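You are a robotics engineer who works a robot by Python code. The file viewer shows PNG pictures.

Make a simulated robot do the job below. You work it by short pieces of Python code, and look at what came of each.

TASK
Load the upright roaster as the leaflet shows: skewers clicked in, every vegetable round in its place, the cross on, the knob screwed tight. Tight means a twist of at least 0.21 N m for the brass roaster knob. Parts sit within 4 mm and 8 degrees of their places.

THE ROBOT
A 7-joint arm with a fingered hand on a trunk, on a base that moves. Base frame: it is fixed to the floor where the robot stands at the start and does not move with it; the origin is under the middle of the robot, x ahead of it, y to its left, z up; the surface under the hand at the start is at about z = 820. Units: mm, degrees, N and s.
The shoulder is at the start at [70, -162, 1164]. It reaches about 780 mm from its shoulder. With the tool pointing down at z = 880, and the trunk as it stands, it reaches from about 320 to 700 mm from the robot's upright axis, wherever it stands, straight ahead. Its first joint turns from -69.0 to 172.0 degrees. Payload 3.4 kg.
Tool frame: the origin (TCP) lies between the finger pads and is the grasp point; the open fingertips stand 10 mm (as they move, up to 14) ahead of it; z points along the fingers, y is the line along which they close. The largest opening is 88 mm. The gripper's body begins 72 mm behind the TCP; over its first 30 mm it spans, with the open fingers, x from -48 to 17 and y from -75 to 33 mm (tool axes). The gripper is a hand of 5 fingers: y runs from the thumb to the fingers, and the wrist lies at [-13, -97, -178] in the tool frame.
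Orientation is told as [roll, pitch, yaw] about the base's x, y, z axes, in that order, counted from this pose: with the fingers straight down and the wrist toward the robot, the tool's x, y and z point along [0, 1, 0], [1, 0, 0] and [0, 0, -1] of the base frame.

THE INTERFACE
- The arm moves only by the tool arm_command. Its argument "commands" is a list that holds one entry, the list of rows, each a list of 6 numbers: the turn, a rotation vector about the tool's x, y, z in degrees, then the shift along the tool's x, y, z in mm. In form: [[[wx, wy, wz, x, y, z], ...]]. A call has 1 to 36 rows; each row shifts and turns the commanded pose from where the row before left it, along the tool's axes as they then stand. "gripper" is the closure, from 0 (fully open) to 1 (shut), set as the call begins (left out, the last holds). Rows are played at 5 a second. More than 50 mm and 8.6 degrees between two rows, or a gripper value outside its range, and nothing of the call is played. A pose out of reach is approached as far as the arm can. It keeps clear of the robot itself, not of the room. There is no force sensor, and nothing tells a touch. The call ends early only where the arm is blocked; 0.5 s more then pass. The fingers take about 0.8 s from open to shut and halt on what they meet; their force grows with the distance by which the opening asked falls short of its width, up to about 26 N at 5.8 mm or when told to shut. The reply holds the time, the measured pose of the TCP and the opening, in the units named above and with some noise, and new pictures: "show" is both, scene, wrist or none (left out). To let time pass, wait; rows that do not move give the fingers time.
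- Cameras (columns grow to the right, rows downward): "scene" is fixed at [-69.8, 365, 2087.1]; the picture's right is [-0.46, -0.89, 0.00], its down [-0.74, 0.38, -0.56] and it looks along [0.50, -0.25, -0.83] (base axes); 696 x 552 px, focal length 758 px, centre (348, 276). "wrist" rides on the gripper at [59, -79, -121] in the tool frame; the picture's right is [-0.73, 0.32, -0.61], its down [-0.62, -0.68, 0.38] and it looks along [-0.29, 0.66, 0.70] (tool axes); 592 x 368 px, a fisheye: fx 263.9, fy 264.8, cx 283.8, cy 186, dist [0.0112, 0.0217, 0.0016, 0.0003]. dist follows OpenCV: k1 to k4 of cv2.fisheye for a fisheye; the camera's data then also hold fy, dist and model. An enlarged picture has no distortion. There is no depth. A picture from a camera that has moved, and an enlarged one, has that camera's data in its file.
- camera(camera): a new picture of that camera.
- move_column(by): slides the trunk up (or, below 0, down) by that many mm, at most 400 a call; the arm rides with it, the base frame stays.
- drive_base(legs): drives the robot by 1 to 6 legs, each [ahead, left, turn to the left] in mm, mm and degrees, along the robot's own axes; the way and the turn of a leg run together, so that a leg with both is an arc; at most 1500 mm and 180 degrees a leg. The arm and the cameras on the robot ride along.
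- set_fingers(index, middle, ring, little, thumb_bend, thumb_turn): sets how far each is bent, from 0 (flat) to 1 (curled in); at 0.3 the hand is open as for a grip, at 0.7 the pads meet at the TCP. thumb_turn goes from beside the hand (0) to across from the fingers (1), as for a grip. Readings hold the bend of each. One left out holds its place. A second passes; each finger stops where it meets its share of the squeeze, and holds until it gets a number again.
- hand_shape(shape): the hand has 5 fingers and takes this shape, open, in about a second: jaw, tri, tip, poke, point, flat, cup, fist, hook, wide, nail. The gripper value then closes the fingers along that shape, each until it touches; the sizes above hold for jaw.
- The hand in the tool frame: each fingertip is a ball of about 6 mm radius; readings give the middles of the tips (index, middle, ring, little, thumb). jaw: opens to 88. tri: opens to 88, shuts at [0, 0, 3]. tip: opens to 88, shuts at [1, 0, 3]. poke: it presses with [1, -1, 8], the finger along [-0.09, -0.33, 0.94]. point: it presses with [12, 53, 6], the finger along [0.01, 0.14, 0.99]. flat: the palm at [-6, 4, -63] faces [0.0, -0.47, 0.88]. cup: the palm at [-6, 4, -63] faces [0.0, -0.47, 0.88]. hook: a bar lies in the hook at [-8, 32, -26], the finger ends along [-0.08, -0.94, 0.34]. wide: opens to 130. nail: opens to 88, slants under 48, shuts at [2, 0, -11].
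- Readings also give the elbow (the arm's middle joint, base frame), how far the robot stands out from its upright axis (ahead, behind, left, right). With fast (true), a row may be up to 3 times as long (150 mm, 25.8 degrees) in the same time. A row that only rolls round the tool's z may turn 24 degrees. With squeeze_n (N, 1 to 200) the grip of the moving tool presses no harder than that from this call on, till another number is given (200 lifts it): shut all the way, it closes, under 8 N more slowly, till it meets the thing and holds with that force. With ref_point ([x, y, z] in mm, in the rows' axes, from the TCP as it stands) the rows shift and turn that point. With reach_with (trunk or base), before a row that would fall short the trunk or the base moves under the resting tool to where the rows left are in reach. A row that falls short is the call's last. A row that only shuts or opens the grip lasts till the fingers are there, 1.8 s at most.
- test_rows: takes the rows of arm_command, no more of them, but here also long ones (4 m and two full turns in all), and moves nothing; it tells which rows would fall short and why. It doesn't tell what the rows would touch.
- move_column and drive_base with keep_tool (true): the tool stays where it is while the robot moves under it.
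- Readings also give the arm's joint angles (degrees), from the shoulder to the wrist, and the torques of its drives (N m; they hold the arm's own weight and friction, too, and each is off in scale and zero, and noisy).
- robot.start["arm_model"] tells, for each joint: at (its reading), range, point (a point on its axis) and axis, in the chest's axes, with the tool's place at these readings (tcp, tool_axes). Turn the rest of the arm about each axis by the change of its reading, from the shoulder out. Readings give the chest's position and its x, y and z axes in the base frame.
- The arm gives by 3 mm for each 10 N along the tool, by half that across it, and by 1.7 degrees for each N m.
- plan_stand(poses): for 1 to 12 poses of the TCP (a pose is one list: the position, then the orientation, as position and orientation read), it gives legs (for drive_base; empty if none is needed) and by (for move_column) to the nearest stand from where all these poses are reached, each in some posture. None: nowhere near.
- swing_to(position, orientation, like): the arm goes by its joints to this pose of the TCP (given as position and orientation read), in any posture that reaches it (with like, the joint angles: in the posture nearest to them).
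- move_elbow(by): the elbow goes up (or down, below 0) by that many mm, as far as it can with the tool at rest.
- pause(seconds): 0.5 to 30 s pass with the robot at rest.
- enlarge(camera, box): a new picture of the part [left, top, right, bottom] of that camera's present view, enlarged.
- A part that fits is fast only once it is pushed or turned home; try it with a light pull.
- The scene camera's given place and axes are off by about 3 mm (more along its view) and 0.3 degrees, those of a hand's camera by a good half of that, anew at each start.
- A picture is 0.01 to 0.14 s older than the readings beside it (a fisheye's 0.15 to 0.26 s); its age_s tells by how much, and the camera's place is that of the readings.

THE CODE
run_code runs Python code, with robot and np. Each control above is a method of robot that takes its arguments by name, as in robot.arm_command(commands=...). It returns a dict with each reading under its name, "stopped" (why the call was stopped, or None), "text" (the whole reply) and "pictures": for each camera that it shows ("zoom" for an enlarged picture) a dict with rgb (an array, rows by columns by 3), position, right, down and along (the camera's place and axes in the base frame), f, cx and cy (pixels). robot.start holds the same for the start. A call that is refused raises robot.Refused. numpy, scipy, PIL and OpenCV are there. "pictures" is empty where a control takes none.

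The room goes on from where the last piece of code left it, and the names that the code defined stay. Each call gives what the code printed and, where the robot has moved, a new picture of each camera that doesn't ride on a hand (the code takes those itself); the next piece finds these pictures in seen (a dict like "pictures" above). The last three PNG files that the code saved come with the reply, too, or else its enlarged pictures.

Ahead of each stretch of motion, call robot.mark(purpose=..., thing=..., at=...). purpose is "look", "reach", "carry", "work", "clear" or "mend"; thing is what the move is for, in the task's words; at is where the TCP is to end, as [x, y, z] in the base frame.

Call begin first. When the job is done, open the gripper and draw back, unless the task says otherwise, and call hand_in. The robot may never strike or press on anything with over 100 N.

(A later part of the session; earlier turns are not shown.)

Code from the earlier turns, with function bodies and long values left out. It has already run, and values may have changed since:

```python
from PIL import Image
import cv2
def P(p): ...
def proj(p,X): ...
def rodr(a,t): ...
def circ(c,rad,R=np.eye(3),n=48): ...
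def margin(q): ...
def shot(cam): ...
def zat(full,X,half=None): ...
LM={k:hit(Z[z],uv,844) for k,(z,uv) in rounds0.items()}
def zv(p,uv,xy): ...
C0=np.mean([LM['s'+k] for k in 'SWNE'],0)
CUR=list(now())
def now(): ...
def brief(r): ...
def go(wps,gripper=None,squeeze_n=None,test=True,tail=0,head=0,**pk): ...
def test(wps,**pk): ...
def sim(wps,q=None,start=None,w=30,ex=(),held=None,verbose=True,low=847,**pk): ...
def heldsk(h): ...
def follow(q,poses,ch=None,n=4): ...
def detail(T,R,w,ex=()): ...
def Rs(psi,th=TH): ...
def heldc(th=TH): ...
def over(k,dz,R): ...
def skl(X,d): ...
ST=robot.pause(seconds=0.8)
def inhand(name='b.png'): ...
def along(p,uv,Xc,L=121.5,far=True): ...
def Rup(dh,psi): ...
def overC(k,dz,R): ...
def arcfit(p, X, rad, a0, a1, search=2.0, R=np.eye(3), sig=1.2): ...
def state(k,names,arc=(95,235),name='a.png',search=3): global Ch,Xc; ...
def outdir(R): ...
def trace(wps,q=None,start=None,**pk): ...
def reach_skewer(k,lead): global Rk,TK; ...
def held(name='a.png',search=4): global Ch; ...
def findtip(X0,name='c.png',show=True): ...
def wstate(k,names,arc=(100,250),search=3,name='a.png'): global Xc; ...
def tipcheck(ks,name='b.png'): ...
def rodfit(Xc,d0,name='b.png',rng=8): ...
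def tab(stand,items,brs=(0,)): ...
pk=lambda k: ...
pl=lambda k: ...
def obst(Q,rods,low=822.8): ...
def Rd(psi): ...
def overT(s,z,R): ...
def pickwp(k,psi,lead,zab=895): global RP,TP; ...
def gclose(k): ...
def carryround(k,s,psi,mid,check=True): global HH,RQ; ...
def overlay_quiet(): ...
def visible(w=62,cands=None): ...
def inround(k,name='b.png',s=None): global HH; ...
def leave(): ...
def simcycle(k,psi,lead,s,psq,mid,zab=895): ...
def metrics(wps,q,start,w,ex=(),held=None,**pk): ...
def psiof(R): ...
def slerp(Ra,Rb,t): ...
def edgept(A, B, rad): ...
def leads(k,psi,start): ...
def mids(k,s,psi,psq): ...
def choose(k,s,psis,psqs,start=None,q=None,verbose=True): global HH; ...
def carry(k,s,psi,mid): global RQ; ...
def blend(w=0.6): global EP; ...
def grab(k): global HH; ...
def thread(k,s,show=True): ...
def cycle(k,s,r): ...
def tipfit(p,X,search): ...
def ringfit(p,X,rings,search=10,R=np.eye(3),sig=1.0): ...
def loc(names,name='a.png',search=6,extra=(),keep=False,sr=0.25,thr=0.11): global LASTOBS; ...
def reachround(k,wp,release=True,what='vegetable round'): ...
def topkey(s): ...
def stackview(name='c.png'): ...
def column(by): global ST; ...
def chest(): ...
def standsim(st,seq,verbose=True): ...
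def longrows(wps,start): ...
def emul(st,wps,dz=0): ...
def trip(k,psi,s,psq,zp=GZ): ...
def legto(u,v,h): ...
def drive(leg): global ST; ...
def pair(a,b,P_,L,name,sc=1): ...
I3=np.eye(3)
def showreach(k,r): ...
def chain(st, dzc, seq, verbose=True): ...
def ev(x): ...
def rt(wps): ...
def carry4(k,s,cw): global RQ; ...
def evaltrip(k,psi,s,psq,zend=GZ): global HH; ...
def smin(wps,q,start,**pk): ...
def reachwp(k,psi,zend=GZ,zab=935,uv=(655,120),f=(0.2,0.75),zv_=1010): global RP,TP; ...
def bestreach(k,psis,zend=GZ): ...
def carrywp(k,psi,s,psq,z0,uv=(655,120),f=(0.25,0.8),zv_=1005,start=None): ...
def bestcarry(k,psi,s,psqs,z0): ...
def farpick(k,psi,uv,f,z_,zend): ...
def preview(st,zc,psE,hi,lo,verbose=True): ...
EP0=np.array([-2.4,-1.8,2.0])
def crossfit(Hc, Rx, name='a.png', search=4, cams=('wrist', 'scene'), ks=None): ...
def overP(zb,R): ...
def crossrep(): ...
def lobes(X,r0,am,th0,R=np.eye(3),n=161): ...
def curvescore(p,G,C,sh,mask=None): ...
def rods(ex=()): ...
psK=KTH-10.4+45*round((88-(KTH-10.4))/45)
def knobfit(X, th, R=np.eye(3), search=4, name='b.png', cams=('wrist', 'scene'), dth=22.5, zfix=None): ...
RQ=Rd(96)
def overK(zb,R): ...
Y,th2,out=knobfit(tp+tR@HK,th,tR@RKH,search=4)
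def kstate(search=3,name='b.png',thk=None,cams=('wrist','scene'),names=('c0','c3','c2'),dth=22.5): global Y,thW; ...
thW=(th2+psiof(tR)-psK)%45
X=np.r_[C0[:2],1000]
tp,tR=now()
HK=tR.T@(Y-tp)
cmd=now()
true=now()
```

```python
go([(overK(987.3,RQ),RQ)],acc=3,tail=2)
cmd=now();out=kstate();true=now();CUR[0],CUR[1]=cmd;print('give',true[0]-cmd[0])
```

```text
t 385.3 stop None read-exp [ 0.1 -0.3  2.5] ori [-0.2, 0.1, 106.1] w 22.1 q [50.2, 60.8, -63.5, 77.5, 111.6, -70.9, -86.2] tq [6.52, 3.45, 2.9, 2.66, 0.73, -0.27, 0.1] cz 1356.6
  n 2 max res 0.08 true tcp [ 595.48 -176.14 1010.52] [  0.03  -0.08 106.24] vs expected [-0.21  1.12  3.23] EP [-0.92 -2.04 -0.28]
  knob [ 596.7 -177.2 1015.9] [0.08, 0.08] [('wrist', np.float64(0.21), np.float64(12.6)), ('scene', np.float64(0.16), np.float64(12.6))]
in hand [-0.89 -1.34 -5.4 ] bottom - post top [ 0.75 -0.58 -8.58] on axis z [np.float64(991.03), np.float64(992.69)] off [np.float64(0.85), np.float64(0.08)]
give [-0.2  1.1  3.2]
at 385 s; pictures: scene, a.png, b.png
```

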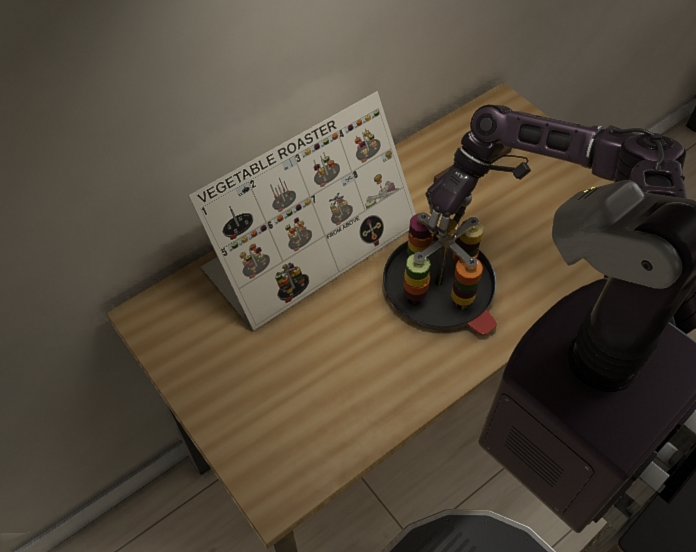

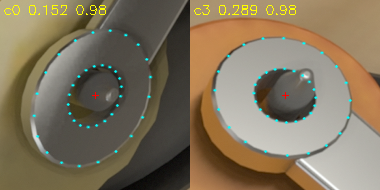

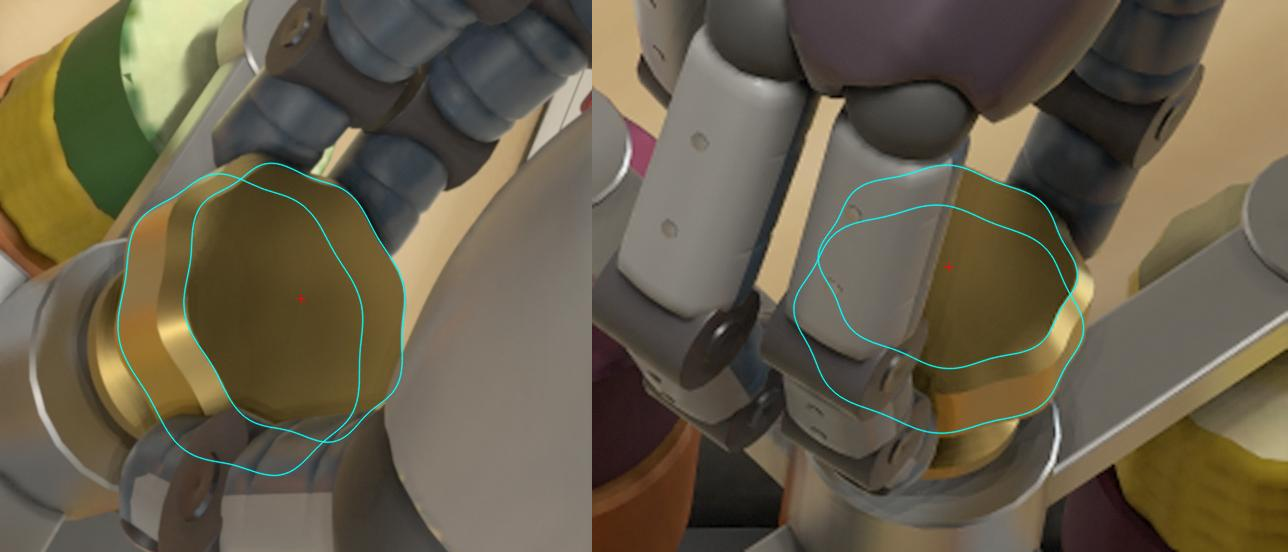

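```python
import inspect
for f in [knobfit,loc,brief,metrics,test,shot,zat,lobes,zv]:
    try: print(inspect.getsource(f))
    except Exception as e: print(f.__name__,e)
cmd=now()
out=kstate()
CUR[0],CUR[1]=cmd
print(thW)
```

```text
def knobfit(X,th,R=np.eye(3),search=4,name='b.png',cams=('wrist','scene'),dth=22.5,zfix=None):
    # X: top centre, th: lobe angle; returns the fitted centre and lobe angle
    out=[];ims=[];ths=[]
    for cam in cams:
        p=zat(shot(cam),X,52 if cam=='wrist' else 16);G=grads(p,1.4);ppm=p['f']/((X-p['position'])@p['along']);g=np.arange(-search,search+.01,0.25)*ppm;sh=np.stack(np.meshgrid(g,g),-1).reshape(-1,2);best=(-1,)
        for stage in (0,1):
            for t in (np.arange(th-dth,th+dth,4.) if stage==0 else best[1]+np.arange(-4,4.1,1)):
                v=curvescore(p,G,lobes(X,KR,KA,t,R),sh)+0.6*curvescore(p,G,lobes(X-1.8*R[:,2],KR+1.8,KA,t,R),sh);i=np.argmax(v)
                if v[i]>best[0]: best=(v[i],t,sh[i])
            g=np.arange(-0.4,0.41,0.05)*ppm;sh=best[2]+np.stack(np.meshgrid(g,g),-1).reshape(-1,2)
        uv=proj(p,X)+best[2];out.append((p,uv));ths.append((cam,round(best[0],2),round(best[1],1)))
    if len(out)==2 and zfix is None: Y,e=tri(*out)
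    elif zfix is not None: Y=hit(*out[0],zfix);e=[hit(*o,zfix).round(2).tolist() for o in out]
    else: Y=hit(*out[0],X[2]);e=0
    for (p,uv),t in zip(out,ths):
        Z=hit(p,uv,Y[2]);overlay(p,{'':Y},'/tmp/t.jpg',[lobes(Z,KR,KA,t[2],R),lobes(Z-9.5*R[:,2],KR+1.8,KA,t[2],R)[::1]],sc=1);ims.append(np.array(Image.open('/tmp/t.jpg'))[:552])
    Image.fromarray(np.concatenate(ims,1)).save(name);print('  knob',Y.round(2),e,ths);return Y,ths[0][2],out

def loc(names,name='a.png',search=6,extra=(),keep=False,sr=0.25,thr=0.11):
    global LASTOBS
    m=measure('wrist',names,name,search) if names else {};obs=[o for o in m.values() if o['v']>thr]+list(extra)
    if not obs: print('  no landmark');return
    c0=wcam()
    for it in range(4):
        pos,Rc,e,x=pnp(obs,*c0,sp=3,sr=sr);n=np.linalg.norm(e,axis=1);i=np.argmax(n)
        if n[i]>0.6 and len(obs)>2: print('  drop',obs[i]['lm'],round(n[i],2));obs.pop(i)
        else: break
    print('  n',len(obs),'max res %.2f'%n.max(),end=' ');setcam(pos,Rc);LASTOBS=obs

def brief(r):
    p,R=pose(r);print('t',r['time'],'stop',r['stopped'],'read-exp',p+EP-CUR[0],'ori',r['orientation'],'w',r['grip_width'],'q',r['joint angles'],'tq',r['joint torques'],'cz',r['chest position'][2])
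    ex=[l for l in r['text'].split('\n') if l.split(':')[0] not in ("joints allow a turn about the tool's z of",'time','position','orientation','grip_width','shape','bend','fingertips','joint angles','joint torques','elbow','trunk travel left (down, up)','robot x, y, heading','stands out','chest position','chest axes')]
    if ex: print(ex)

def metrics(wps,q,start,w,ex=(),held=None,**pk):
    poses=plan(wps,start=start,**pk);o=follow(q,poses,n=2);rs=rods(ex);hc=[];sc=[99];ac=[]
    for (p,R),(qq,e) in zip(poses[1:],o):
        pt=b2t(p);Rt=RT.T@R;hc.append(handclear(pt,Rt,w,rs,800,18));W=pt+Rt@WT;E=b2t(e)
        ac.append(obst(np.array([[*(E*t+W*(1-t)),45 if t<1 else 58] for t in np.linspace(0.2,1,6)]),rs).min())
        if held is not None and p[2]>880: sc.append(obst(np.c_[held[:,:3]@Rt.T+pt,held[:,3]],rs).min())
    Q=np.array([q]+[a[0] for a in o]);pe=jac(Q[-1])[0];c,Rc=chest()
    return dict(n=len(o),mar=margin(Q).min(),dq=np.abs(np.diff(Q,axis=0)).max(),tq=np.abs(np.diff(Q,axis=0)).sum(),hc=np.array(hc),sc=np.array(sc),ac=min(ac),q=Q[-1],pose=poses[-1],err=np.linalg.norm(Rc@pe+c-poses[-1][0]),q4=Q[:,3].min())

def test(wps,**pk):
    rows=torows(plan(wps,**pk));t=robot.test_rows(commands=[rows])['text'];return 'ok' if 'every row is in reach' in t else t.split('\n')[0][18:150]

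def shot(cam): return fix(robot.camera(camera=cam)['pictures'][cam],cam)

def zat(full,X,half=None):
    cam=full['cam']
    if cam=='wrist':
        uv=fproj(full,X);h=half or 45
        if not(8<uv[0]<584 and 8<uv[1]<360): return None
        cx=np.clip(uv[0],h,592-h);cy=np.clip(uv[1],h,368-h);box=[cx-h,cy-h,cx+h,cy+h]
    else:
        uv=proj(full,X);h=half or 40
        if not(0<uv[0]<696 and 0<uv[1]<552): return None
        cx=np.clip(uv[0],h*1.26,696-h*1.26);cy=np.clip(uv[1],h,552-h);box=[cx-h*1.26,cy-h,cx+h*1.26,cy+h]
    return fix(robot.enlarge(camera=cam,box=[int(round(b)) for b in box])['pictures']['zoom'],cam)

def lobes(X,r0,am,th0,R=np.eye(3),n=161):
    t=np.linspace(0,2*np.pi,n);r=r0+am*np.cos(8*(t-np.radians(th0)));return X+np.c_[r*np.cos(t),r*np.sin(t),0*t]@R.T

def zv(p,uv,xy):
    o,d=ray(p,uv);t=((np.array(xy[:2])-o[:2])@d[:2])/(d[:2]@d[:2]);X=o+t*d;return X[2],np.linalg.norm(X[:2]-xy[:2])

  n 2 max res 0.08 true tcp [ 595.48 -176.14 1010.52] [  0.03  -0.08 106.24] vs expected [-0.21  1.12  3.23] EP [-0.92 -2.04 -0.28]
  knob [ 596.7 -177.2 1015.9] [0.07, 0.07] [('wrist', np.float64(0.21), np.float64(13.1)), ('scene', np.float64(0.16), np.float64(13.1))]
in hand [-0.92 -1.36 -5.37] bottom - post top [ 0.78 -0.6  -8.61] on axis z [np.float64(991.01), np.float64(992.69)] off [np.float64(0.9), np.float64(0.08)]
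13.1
at 385 s; pictures: a.png, b.png
```

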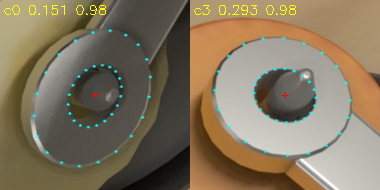

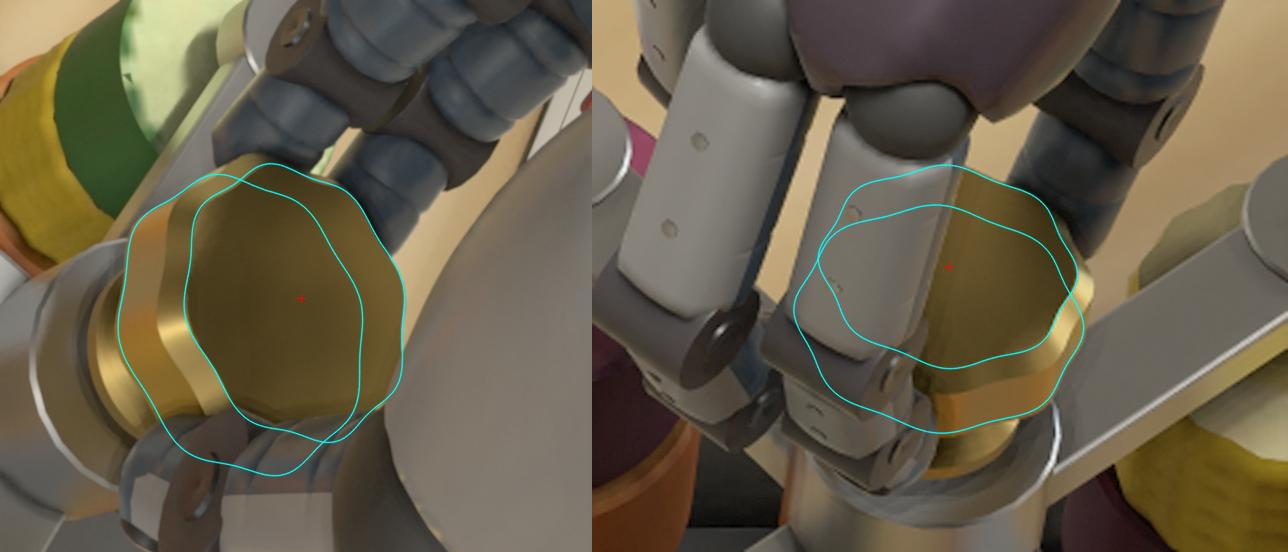

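```python
q=np.array(ST['joint angles'])
print([ (j.get('range')) for j in robot.start['arm_model']['joints']] if isinstance(robot.start['arm_model'],dict) and 'joints' in robot.start['arm_model'] else robot.start['arm_model'])
for ps in [10,-10,-18,-30,-45,-60,110,125,140,160]:
    wps=[(overK(990,Rd(a)),Rd(a),1) for a in np.linspace(96,ps,6)[1:]]
    m=metrics(wps,q,now(),24)
    print(ps,test(wps),'mar %.1f dq %.1f tq %.0f hc %.1f ac %.0f'%(m['mar'],m['dq'],m['tq'],m['hc'].min(),m['ac']),m['q'].round(0),'err %.1f'%m['err'])
```

```text
{'at': [-11.26, 134.57, 10.4, 114.72, 104.26, -38.37, 41.74], 'range': [[-66.0, 170.0], [-23.0, 147.0], [-147.0, 147.0], [2.0, 144.0], [-164.0, 164.0], [-81.0, 81.0], [-172.0, 172.0]], 'point': [[69.6, -92.8, 0.2], [69.6, -159.4, 0.3], [82.3, -225.3, 64.3], [140.2, -375.4, 211.5], [225.8, -357.9, 199.5], [375.3, -284.7, 137.7], [408.4, -284.8, 93.8]], 'axis': [[0.0, -1.0, 0.002], [-0.9808, 0.0004, 0.195], [0.1369, -0.711, 0.6898], [-0.0403, 0.6917, 0.721], [0.8419, 0.4122, -0.3484], [0.5316, -0.745, 0.403], [0.602, -0.0023, -0.7985]], 'slides': [False, False, False, False, False, False, False], 'tcp': [472.2, -272.6, -40.1], 'tool_axes': [[0.0, 1.0, -0.0029], [1.0, 0.0, 0.0003], [0.0003, -0.0029, -1.0]]}
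10 ok mar 10.1 dq 18.2 tq 340 hc 9.8 ac 178 [ 37.  73. -63. 113.  37. -47.  52.] err 0.0
-10 ok mar 10.1 dq 17.7 tq 403 hc 9.7 ac 177 [ 35.  68. -60. 116.  27. -64.  74.] err 0.0
-18 ok mar 9.1 dq 17.7 tq 423 hc 9.7 ac 177 [ 35.  66. -59. 117.  25. -72.  81.] err 0.0
-30 ok mar 0.0 dq 18.3 tq 469 hc 9.7 ac 176 [ 42.  63. -67. 116.  25. -81.  94.] err 0.0
-45 ok mar 0.0 dq 32.2 tq 602 hc 9.7 ac 177 [  81.   58. -115.  114.   37.  -81.  124.] err 0.0
-60 ok mar 0.0 dq 33.1 tq 672 hc 9.7 ac 177 [  93.   49. -130.  110.   49.  -81.  142.] err 0.0
110 ok mar 0.0 dq 4.2 tq 48 hc 10.5 ac 175 [  55.   56.  -68.   69.  112.  -81. -100.] err 0.0
125 ok mar 0.0 dq 14.6 tq 137 hc 10.0 ac 176 [  73.   52.  -98.   63.  126.  -81. -118.] err 0.0
140 ok mar 0.0 dq 15.2 tq 221 hc 9.9 ac 176 [  86.   44. -125.   59.  140.  -81. -136.] err 0.0
160 ok mar 0.0 dq 16.3 tq 296 hc 9.8 ac 175 [  93.   34. -147.   57.  149.  -81. -156.] err 0.7
at 385 s; pictures: scene
```

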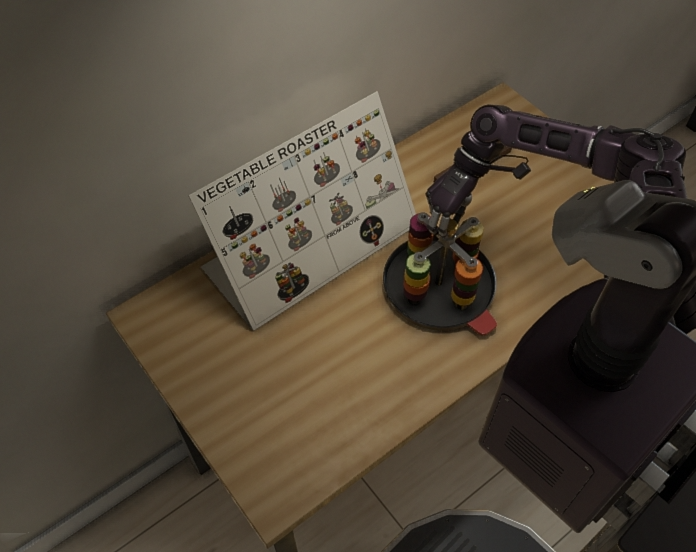

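```python
p=robot.enlarge(camera='scene',box=[322,158,438,250])['pictures']['zoom']
Image.fromarray(p['rgb']).save('a.png')
```

```text
at 385 s; pictures: a.png
```

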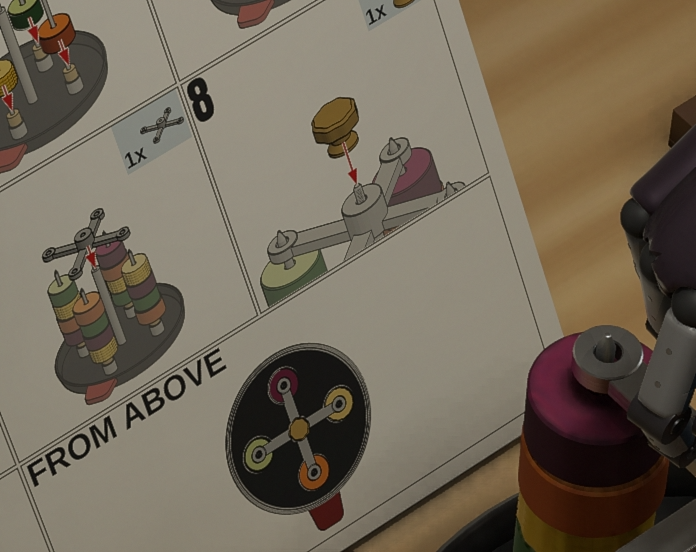

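```python
HK2=np.array([-0.7,-0.3,-4.9])
def onK(zb,psi,hk=None):
    R=Rd(psi);return np.r_[C0[:2],zb+24.5]-R@(HK2 if hk is None else hk),R
def stroke(z0,z1,p0,p1,n=8,hk=None):
    return [(*onK(z0+(z1-z0)*t,p0+(p1-p0)*t,hk),0.01) for t in np.linspace(0,1,n+1)[1:]]
wps=stroke(990.2,989.8,96,-16)
robot.mark(purpose='work',thing='knob',at=wps[-1][0].round(1).tolist())
go(wps,tail=2)
cmd=now();print(ST['fingertips'])
print(visible(24,['c0','c1','c2','c3']))
out=kstate(thk=13.1-112,names=('c0','c1','c2','c3'))
CUR[0],CUR[1]=cmd;print(thW)
```

```text
t 389.0 stop None read-exp [-0.1 -0.   1.5] ori [0.1, -0.4, -5.6] w 23.0 q [35.1, 66.3, -59.2, 117.8, 25.4, -70.9, 79.4] tq [6.56, 3.85, 3.92, 3.98, 0.32, 0.64, 0.09] cz 1354.2
[[7.6, 18.2, 3.0], [-7.6, 19.1, 3.2], [-21.0, -4.0, -54.7], [-30.8, -6.0, -59.0], [1.0, -19.6, 2.6]]
['c2', 'c3', 'c1']
  n 3 max res 0.16 true tcp [ 595.89 -174.66 1011.37] [ 0.02 -0.23 -5.55] vs expected [-0.44  1.28  1.96] EP [-1.31 -0.76  0.17]
  knob [ 570.1 -150.9 1060.2] [0.46, 0.46] [('wrist', np.float64(0.18), np.float64(-98.4)), ('scene', np.float64(0.11), np.float64(-76.4))]
in hand [ 21.13 -27.79 -48.9 ] bottom - post top [-25.88  25.67  35.66] on axis z [np.float64(992.48), np.float64(990.96)] off [np.float64(0.41), np.float64(3.94)]
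-98.4
at 389 s; pictures: scene, a.png, b.png
```

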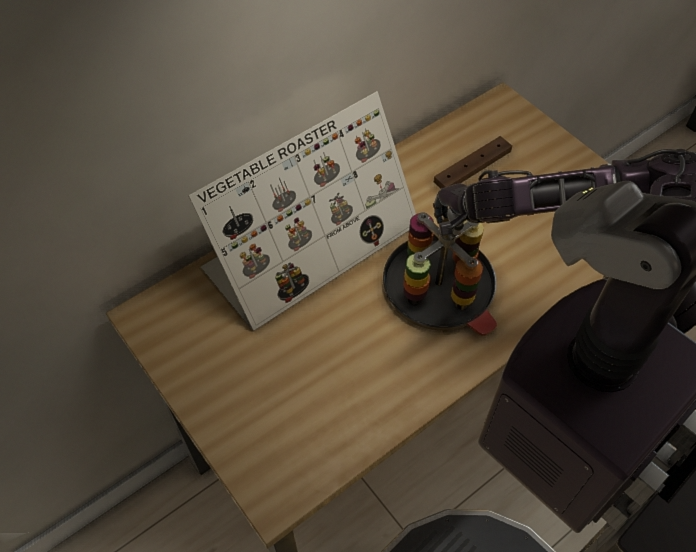

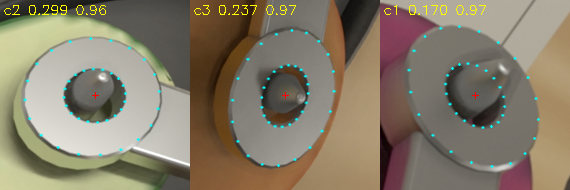

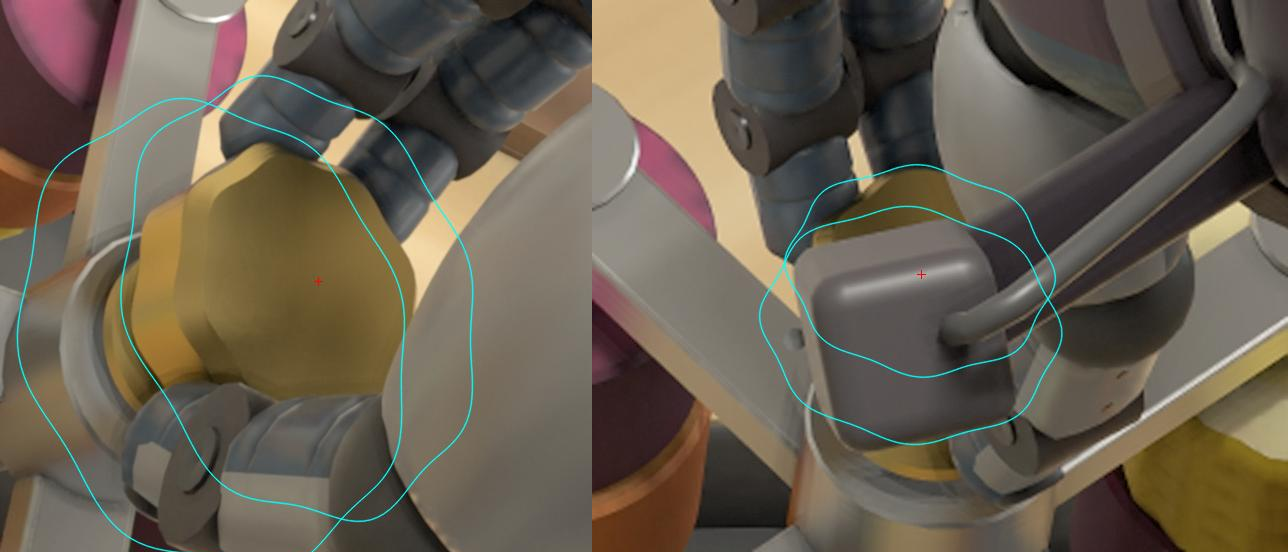

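```python
cmd=now()
Y,thW,out=knobfit(np.r_[C0[:2],1016.6],-98.4,search=3,cams=('wrist',),dth=8,zfix=1016.5)
print([zv(*o,C0) for o in out],[zv(*o,[596.7,-177.2]) for o in out])
```

```text
  knob [ 595.6 -176.9 1016.5] [[595.57, -176.88, 1016.5]] [('wrist', np.float64(0.17), np.float64(-98.4))]
[(np.float64(1016.3956777651565), np.float64(0.4746856947590417))] [(np.float64(1015.2833686182494), np.float64(0.5609946441581218))]
at 389 s; pictures: b.png
```

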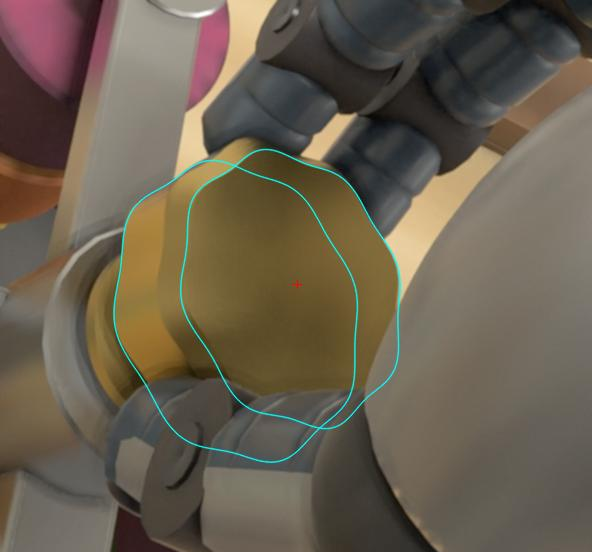

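```python
q=np.array(ST['joint angles']);c,Rc=chest()
def sweep(q,dz,ps):
    poses=[(onK(990,a)[0]-[0,0,dz],Rd(a)) for a in ps];o=follow(q,poses,n=2);return np.array([a[0] for a in o]),np.array([a[1] for a in o])
for dz in [-200,-150,-100,-50,0,50,90]:
    poses=[(onK(990,-16)[0]-[0,0,d],Rd(-16)) for d in np.linspace(0,dz,8)];q1=follow(q,poses,n=2)[-1][0]
    ps=np.arange(-16,200,6);Q,E=sweep(q1,dz,ps);m=margin(Q);hi=ps[1:][np.argmax(m<3)] if (m<3).any() else 200
    ps2=np.arange(-16,-120,-6);Q2,E2=sweep(q1,dz,ps2);m2=margin(Q2);lo=ps2[1:][np.argmax(m2<3)] if (m2<3).any() else -120
    k=np.argmax(m<3)
    print(dz,'range',lo,hi,'q at -16',q1.round(),'q hi',Q[k].round(),'maxdq/6deg %.1f'%np.abs(np.diff(Q[:k],axis=0)).max())
```

```text
-200 range -22 92 q at -16 [ 108.   75. -103.  127.   60.  -81.   77.] q hi [102.  70. -99.  88. 129. -78. -71.] maxdq/6deg 9.7
-150 range -22 92 q at -16 [ 78.  75. -80. 127.  51. -81.  77.] q hi [ 78.  70. -76.  89. 120. -78. -71.] maxdq/6deg 10.3
-100 range -22 92 q at -16 [ 47.  72. -55. 126.  41. -81.  74.] q hi [ 55.  66. -54.  87. 111. -80. -72.] maxdq/6deg 10.8
-50 range -22 98 q at -16 [ 40.  69. -56. 122.  33. -76.  76.] q hi [ 53.  63. -58.  81. 111. -79. -83.] maxdq/6deg 12.1
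0 range -28 110 q at -16 [ 35.  67. -59. 117.  26. -70.  79.] q hi [  55.   57.  -68.   70.  113.  -81. -100.] maxdq/6deg 13.8
50 range -34 116 q at -16 [ 31.  63. -61. 110.  20. -64.  81.] q hi [  56.   51.  -76.   59.  115.  -80. -112.] maxdq/6deg 17.3
90 range -40 122 q at -16 [ 28.  59. -63. 103.  15. -60.  83.] q hi [  58.   44.  -85.   46.  119.  -80. -125.] maxdq/6deg 26.0
at 389 s; pictures: none, as the robot has not moved
```

```python
HK3=np.array([-0.3,-0.3,-3.4])
ZB=991.4
wps=[(*onK(ZB,a,HK3),0.01) for a in np.linspace(-16,102,9)[1:]]
robot.mark(purpose='work',thing='knob',at=wps[-1][0].round(1).tolist())
go(wps,gripper=0.52,head=1,tail=2)
cmd=now();print(ST['fingertips'])
def kst(thk,cams=('wrist','scene'),dth=22.5,zb=None):
    global Y,thW
    cmd=now();v=visible(ST['grip_width'],['c0','c1','c2','c3']);loc(v,search=3);tp,tR=now();CUR[0],CUR[1]=cmd
    X=np.r_[C0[:2],(ZB if zb is None else zb)+24.5]
    Y,thW,out=knobfit(X,thk,search=3,cams=cams,dth=dth)
    with np.printoptions(precision=2): print('in hand',tR.T@(Y-tp),'foot',Y-[0,0,24.5],'on axis z',[round(zv(*o,C0)[0]-24.5,2) for o in out],'off',[round(zv(*o,C0)[1],2) for o in out])
    return out
out=kst(-98.4)
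```

```text
t 393.8 stop None read-exp [-0.1  3.7  1.8] ori [-0.3, -0.2, 112.5] w 42.8 q [54.7, 59.5, -68.8, 74.3, 114.3, -74.2, -92.8] tq [9.14, 5.17, 4.74, 1.53, 0.38, 0.03, 0.04] cz 1356.3
[[7.1, 27.4, 2.7], [-7.9, 27.2, 3.6], [-21.1, -5.9, -46.1], [-30.8, -7.0, -52.2], [0.1, -28.2, 1.4]]
  n 2 max res 0.03 true tcp [ 596.18 -174.91 1013.44] [ -0.03  -0.01 112.45] vs expected [0.61 1.53 0.94] EP [-0.62 -2.91 -0.66]
  knob [ 596.9 -177.9 1014.3] [0.67, 0.67] [('wrist', np.float64(0.29), np.float64(-97.9)), ('scene', np.float64(0.16), np.float64(-98.9))]
in hand [ 0.5  -3.   -0.84] foot [ 596.87 -177.87  989.78] on axis z [np.float64(987.87), np.float64(992.34)] off [np.float64(0.71), np.float64(0.1)]
at 394 s; pictures: scene, a.png, b.png
```

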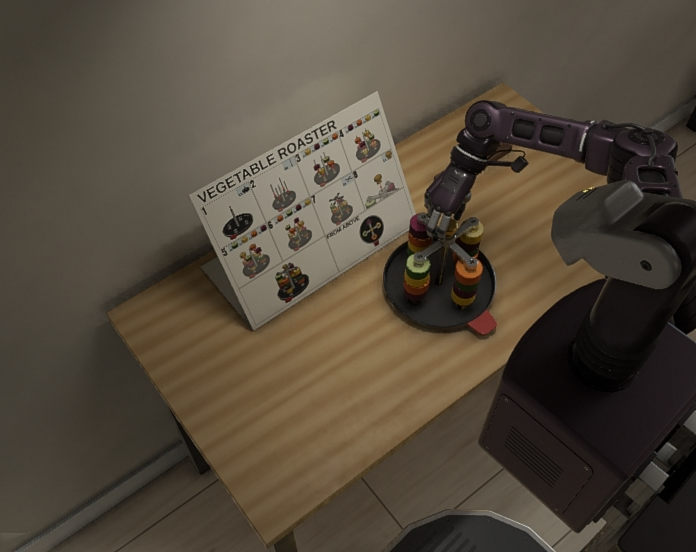

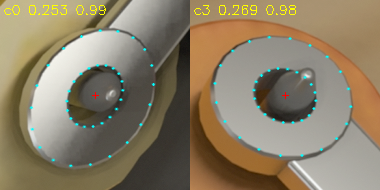

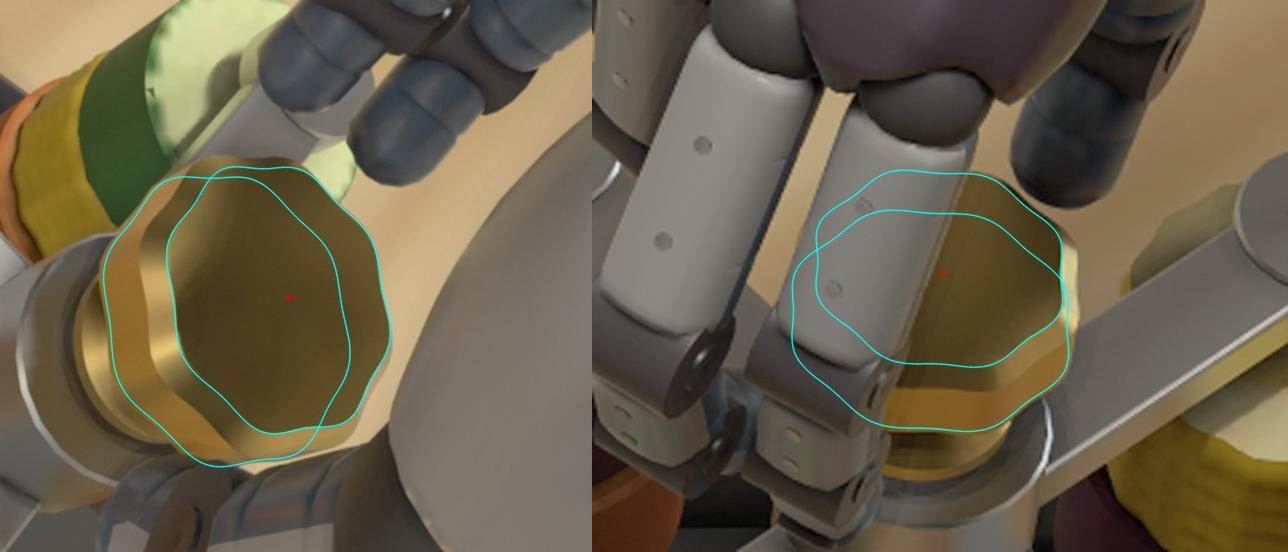

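```python
CUR[0]=CUR[0]+[0,1.3,0.9];EP=np.array(EP0,float)
HK3=np.array([-0.3,0,-3.4]);PH,PL=102,-21;TURN=[112];LOG=[]
def tighten(z0,dz=0.9,p0=None,p1=None,grip=0.85,sq=15,tail=0,wmax=8.0,head=1):
    p0=psiof(CUR[1]) if p0 is None else p0;p1=PL if p1 is None else p1
    wps=stroke(z0,z0-dz,p0,p1,hk=HK3)
    robot.mark(purpose='work',thing='knob',at=wps[-1][0].round(1).tolist())
    go(wps,gripper=grip,squeeze_n=sq,head=head,tail=tail,wmax=wmax);TURN.append(p0-p1);print('   tips',[ST['fingertips'][i] for i in (0,1,4)])
def back(zb,p1=None,tail=0):
    p0=psiof(CUR[1]);p1=PH if p1 is None else p1
    wps=[(*onK(zb,a,HK3),0.01) for a in np.linspace(p0,p1,9)[1:]]
    robot.mark(purpose='work',thing='knob',at=wps[-1][0].round(1).tolist())
    go(wps,gripper=0.52,head=1,tail=tail)
def scenez(thk,zb,n=3,dth=22.5):
    r=[]
    for i in range(n):
        Y_,t_,o=knobfit(np.r_[C0[:2],zb+24.5],thk,search=2,cams=('scene',),dth=dth);r.append((zv(*o[0],C0)[0]-24.5,zv(*o[0],C0)[1],t_))
    r=np.array(r);print('scene foot z %.2f off %.2f th %.1f'%tuple(np.median(r,0)));return np.median(r,0)
print(psiof(CUR[1]))
LOG.append((sum(TURN),*scenez(-98.9,992.3,dth=6)))
ZB=991.9
tighten(ZB);ZB-=0.4;back(ZB)
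tighten(ZB);ZB-=0.4;back(ZB,tail=1)
LOG.append((sum(TURN),*scenez(13.1-sum(TURN),ZB)))
print(LOG)
```

```text
101.99704530947727
  knob [ 596.1 -176.6 1016.8] 0 [('scene', np.float64(0.16), np.float64(-98.9))]
  knob [ 596.1 -176.6 1016.8] 0 [('scene', np.float64(0.16), np.float64(-98.9))]
  knob [ 596.1 -176.6 1016.8] 0 [('scene', np.float64(0.16), np.float64(-98.9))]
scene foot z 992.35 off 0.11 th -98.9
t 398.4 stop None read-exp [-0.9 -0.7  3.4] ori [0.1, -0.6, -10.3] w 24.6 q [38.5, 65.9, -63.4, 117.7, 24.6, -73.8, 85.4] tq [5.39, 3.67, 3.62, 3.82, 0.36, 0.52, 0.09] cz 1356.6
   tips [[7.1, 18.0, 3.1], [-7.8, 17.8, 1.2], [1.6, -18.3, 2.2]]
t 403.3 stop None read-exp [-2.1  0.8  2.1] ori [0.2, 0.1, 112.5] w 43.2 q [55.1, 59.6, -69.4, 74.3, 114.3, -74.3, -92.7] tq [9.24, 5.84, 4.7, 1.18, 0.43, 0.02, 0.0] cz 1356.5
t 408.1 stop None read-exp [-0.6  1.5  2.1] ori [0.1, -0.6, -10.5] w 22.8 q [41.4, 66.3, -67.1, 117.7, 24.9, -73.4, 86.9] tq [5.73, 6.2, 3.95, 1.9, 0.12, -0.39, -0.07] cz 1356.4
   tips [[7.5, 16.9, 3.0], [-7.4, 18.5, 3.0], [1.3, -19.2, 1.7]]
t 413.2 stop None read-exp [-2.8  0.5  1.2] ori [-0.3, -0.1, 112.5] w 42.8 q [56.4, 59.9, -71.8, 74.4, 115.6, -73.1, -93.5] tq [10.07, 4.65, 4.73, 1.12, 0.38, -0.1, 0.04] cz 1356.5
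  knob [ 596.4 -176.8 1015.6] 0 [('scene', np.float64(0.15), np.float64(-346.4))]
  knob [ 596.4 -176.8 1015.6] 0 [('scene', np.float64(0.15), np.float64(-346.4))]
  knob [ 596.4 -176.8 1015.6] 0 [('scene', np.float64(0.15), np.float64(-346.4))]
scene foot z 991.64 off 0.11 th -346.4
[(112, np.float64(992.3527880700883), np.float64(0.10637147633855909), np.float64(-98.9)), (np.float64(357.9970906189546), np.float64(991.6376226934976), np.float64(0.1088594625494463), np.float64(-346.4))]
at 413 s; pictures: scene, b.png
```

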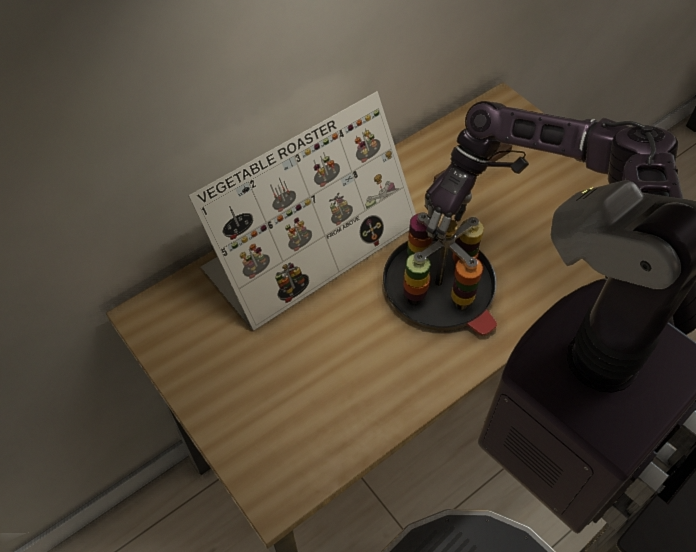

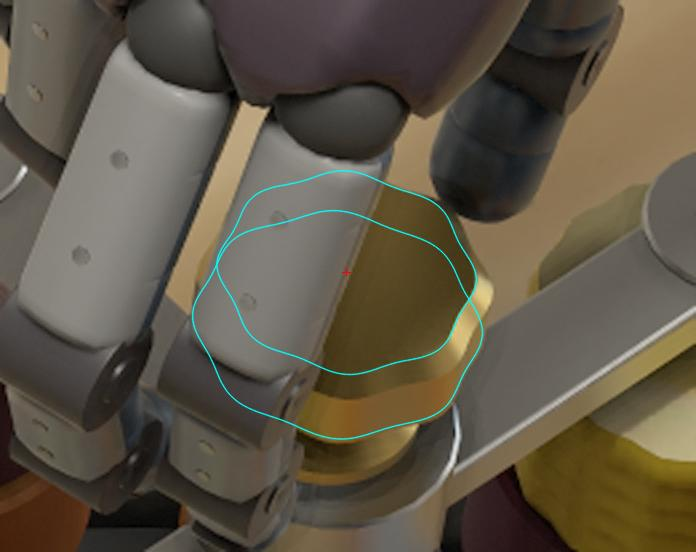

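```python
cmd=now();v=visible(ST['grip_width'],['c0','c1','c2','c3']);loc(v,search=3);CUR[0],CUR[1]=cmd
X=np.r_[C0[:2],992]
a=zat(shot('wrist'),X,42);b=zat(shot('scene'),X,12)
Image.fromarray(np.concatenate([a['rgb'][:552],b['rgb'][:552]],1)).save('b.png')
print(LM['c0'])
```

```text
  n 2 max res 0.03 true tcp [ 595.26 -175.82 1011.04] [  0.01  -0.02 112.36] vs expected [-0.43  0.9  -1.16] EP [-0.04 -1.42 -0.36]
[ 608.8 -243.1  973.2]
at 413 s; pictures: a.png, b.png
```

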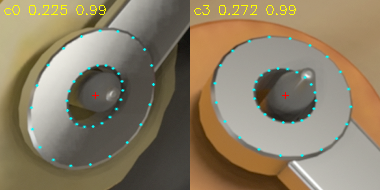

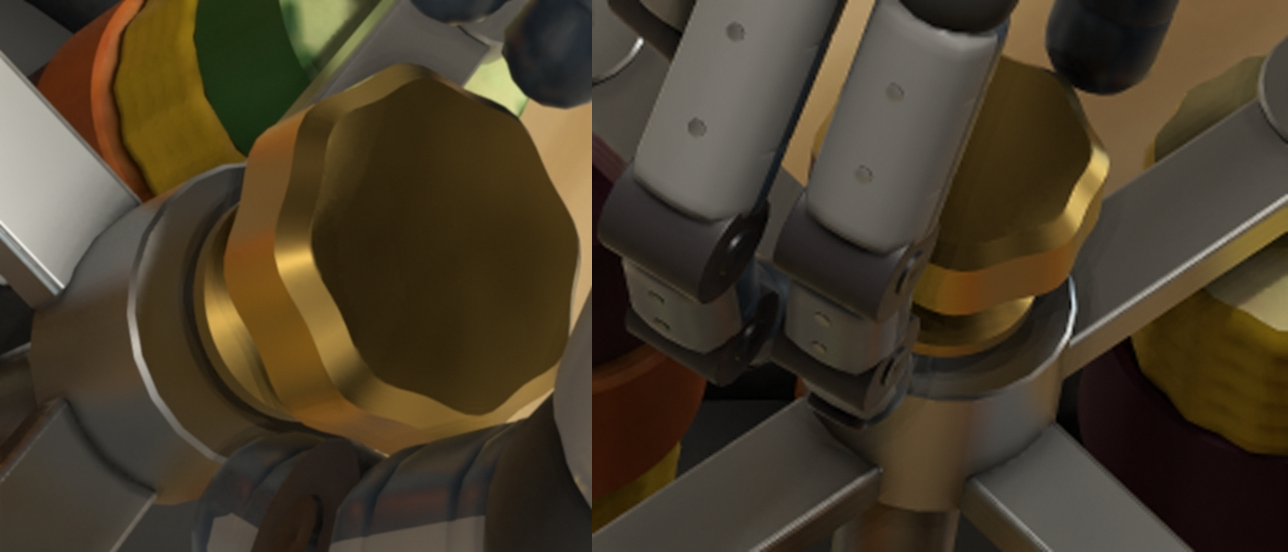

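```python
def bright(p,g=0.6):
    return np.clip(255*(p['rgb']/255.)**g,0,255).astype(np.uint8)
Ls=[circ([596,-176.6,987.2],15),circ([596,-176.6,987.2],11),circ([596,-176.6,991.0],11)]
pair(a,b,{},Ls,'a.png')
a2=zat(shot('wrist'),np.r_[C0[:2],990]+0.0,28)
Image.fromarray(np.concatenate([bright(a2)[:552],bright(b)[:552]],1)).save('b.png')
```

```text
at 413 s; pictures: a.png, b.png
```

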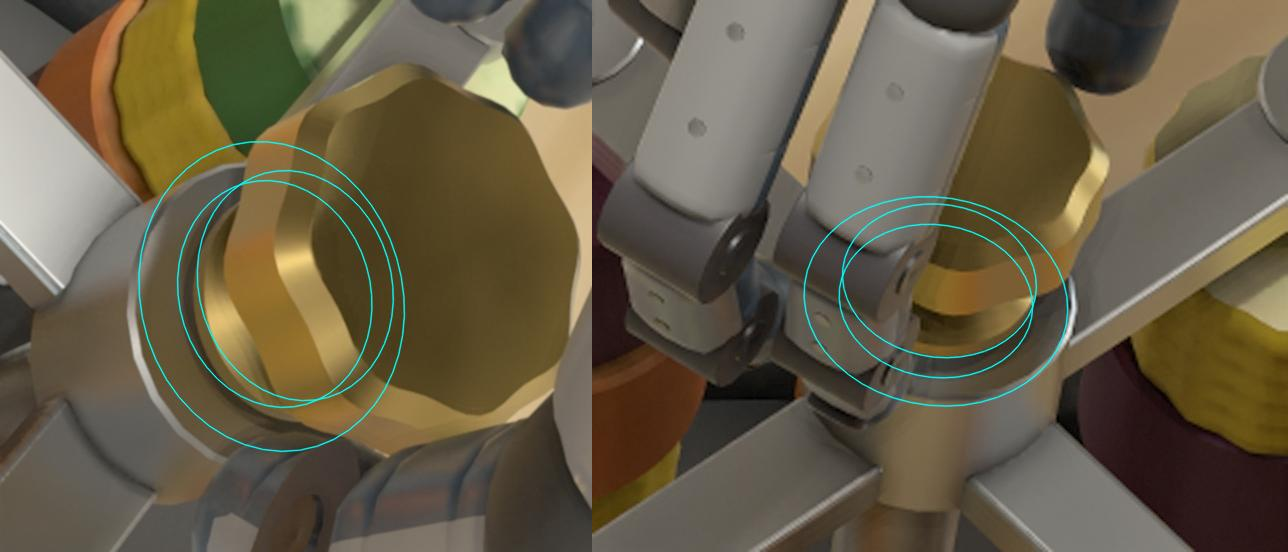

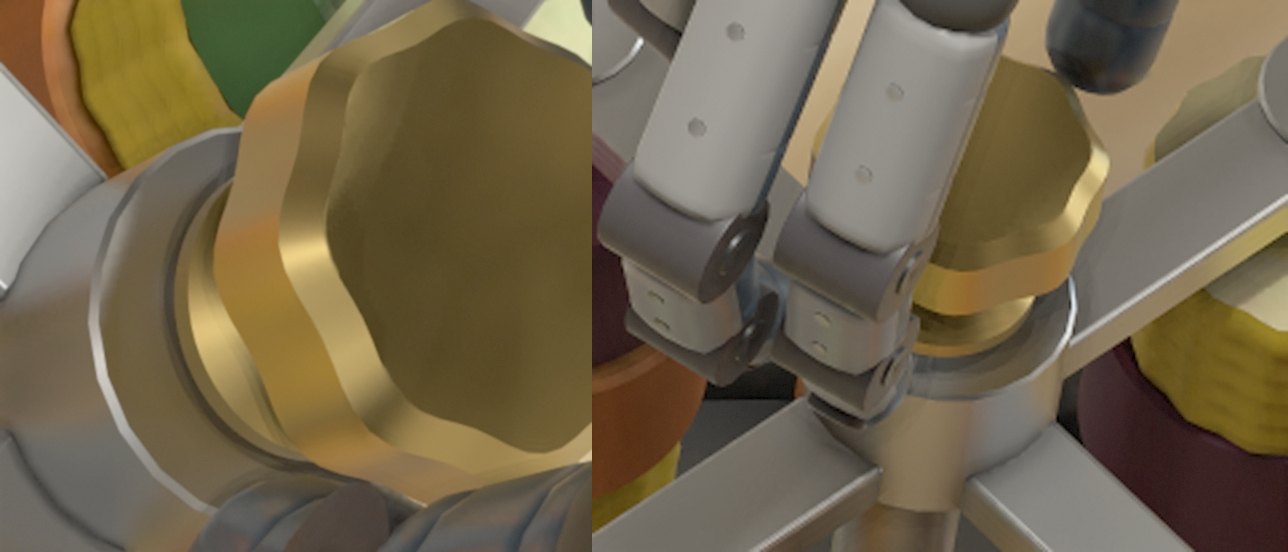

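```python
def arcpts(p,c,r,a0,a1,n=40):
    # arc facing the camera: angles relative to the direction towards the camera
    d=p['position'][:2]-np.array(c[:2]);t0=np.arctan2(d[1],d[0]);t=t0+np.radians(np.linspace(a0,a1,n));return np.array(c)+np.c_[r*np.cos(t),r*np.sin(t),0*t]
def unwrap(p,c,a0,a1,rs,z,n=120,k=3):
    im=bright(p).astype(np.float32);rows=[]
    for r in rs:
        uv=proj(p,arcpts(p,[c[0],c[1],z],r,a0,a1,n)).astype(np.float32);rows.append(cv2.remap(im,uv[None,:,0],uv[None,:,1],1)[0])
    return cv2.resize(np.array(rows),None,fx=k*1.5,fy=k).astype(np.uint8)
cmd=now();v=visible(ST['grip_width'],['c0','c1','c2','c3']);loc(v,search=3)
a=zat(shot('wrist'),X,42);CUR[0],CUR[1]=cmd
b=zat(shot('scene'),X,12)
pair(a,b,{},[circ([596,-176.6,987.2],15),circ([596,-176.6,991.0],11)],'a.png')
rs=np.arange(4,19,0.1);ims=[unwrap(p,C0,-100,100,rs,987.2) for p in (a,b)]
for im in ims:
    for r in range(4,19): cv2.line(im,(0,int((r-4)*30)),(12,int((r-4)*30)),(0,255,255),1);cv2.putText(im,str(r),(14,int((r-4)*30)+4),0,0.4,(0,255,255),1)
    for t in (-90,-45,0,45,90): cv2.line(im,(int((t+100)/200*540),0),(int((t+100)/200*540),450),(255,0,0),1)
Image.fromarray(np.concatenate(ims,1)).save('b.png')
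for p in (a,b):
    d=p['position']-[596,-176.6,987.2];print(np.degrees(np.arctan2(d[1],d[0])),np.hypot(d[0],d[1])/d[2])
```

```text
n 2 max res 0.02 true tcp [ 595.26 -175.81 1011.05] [  0.01  -0.02 112.37] vs expected [-0.43  0.91 -1.15] EP [-0.04 -1.41 -0.35]
-105.9688841763442 0.6619724134336719
140.81393744372554 0.7794263612674638
at 413 s; pictures: a.png, b.png
```

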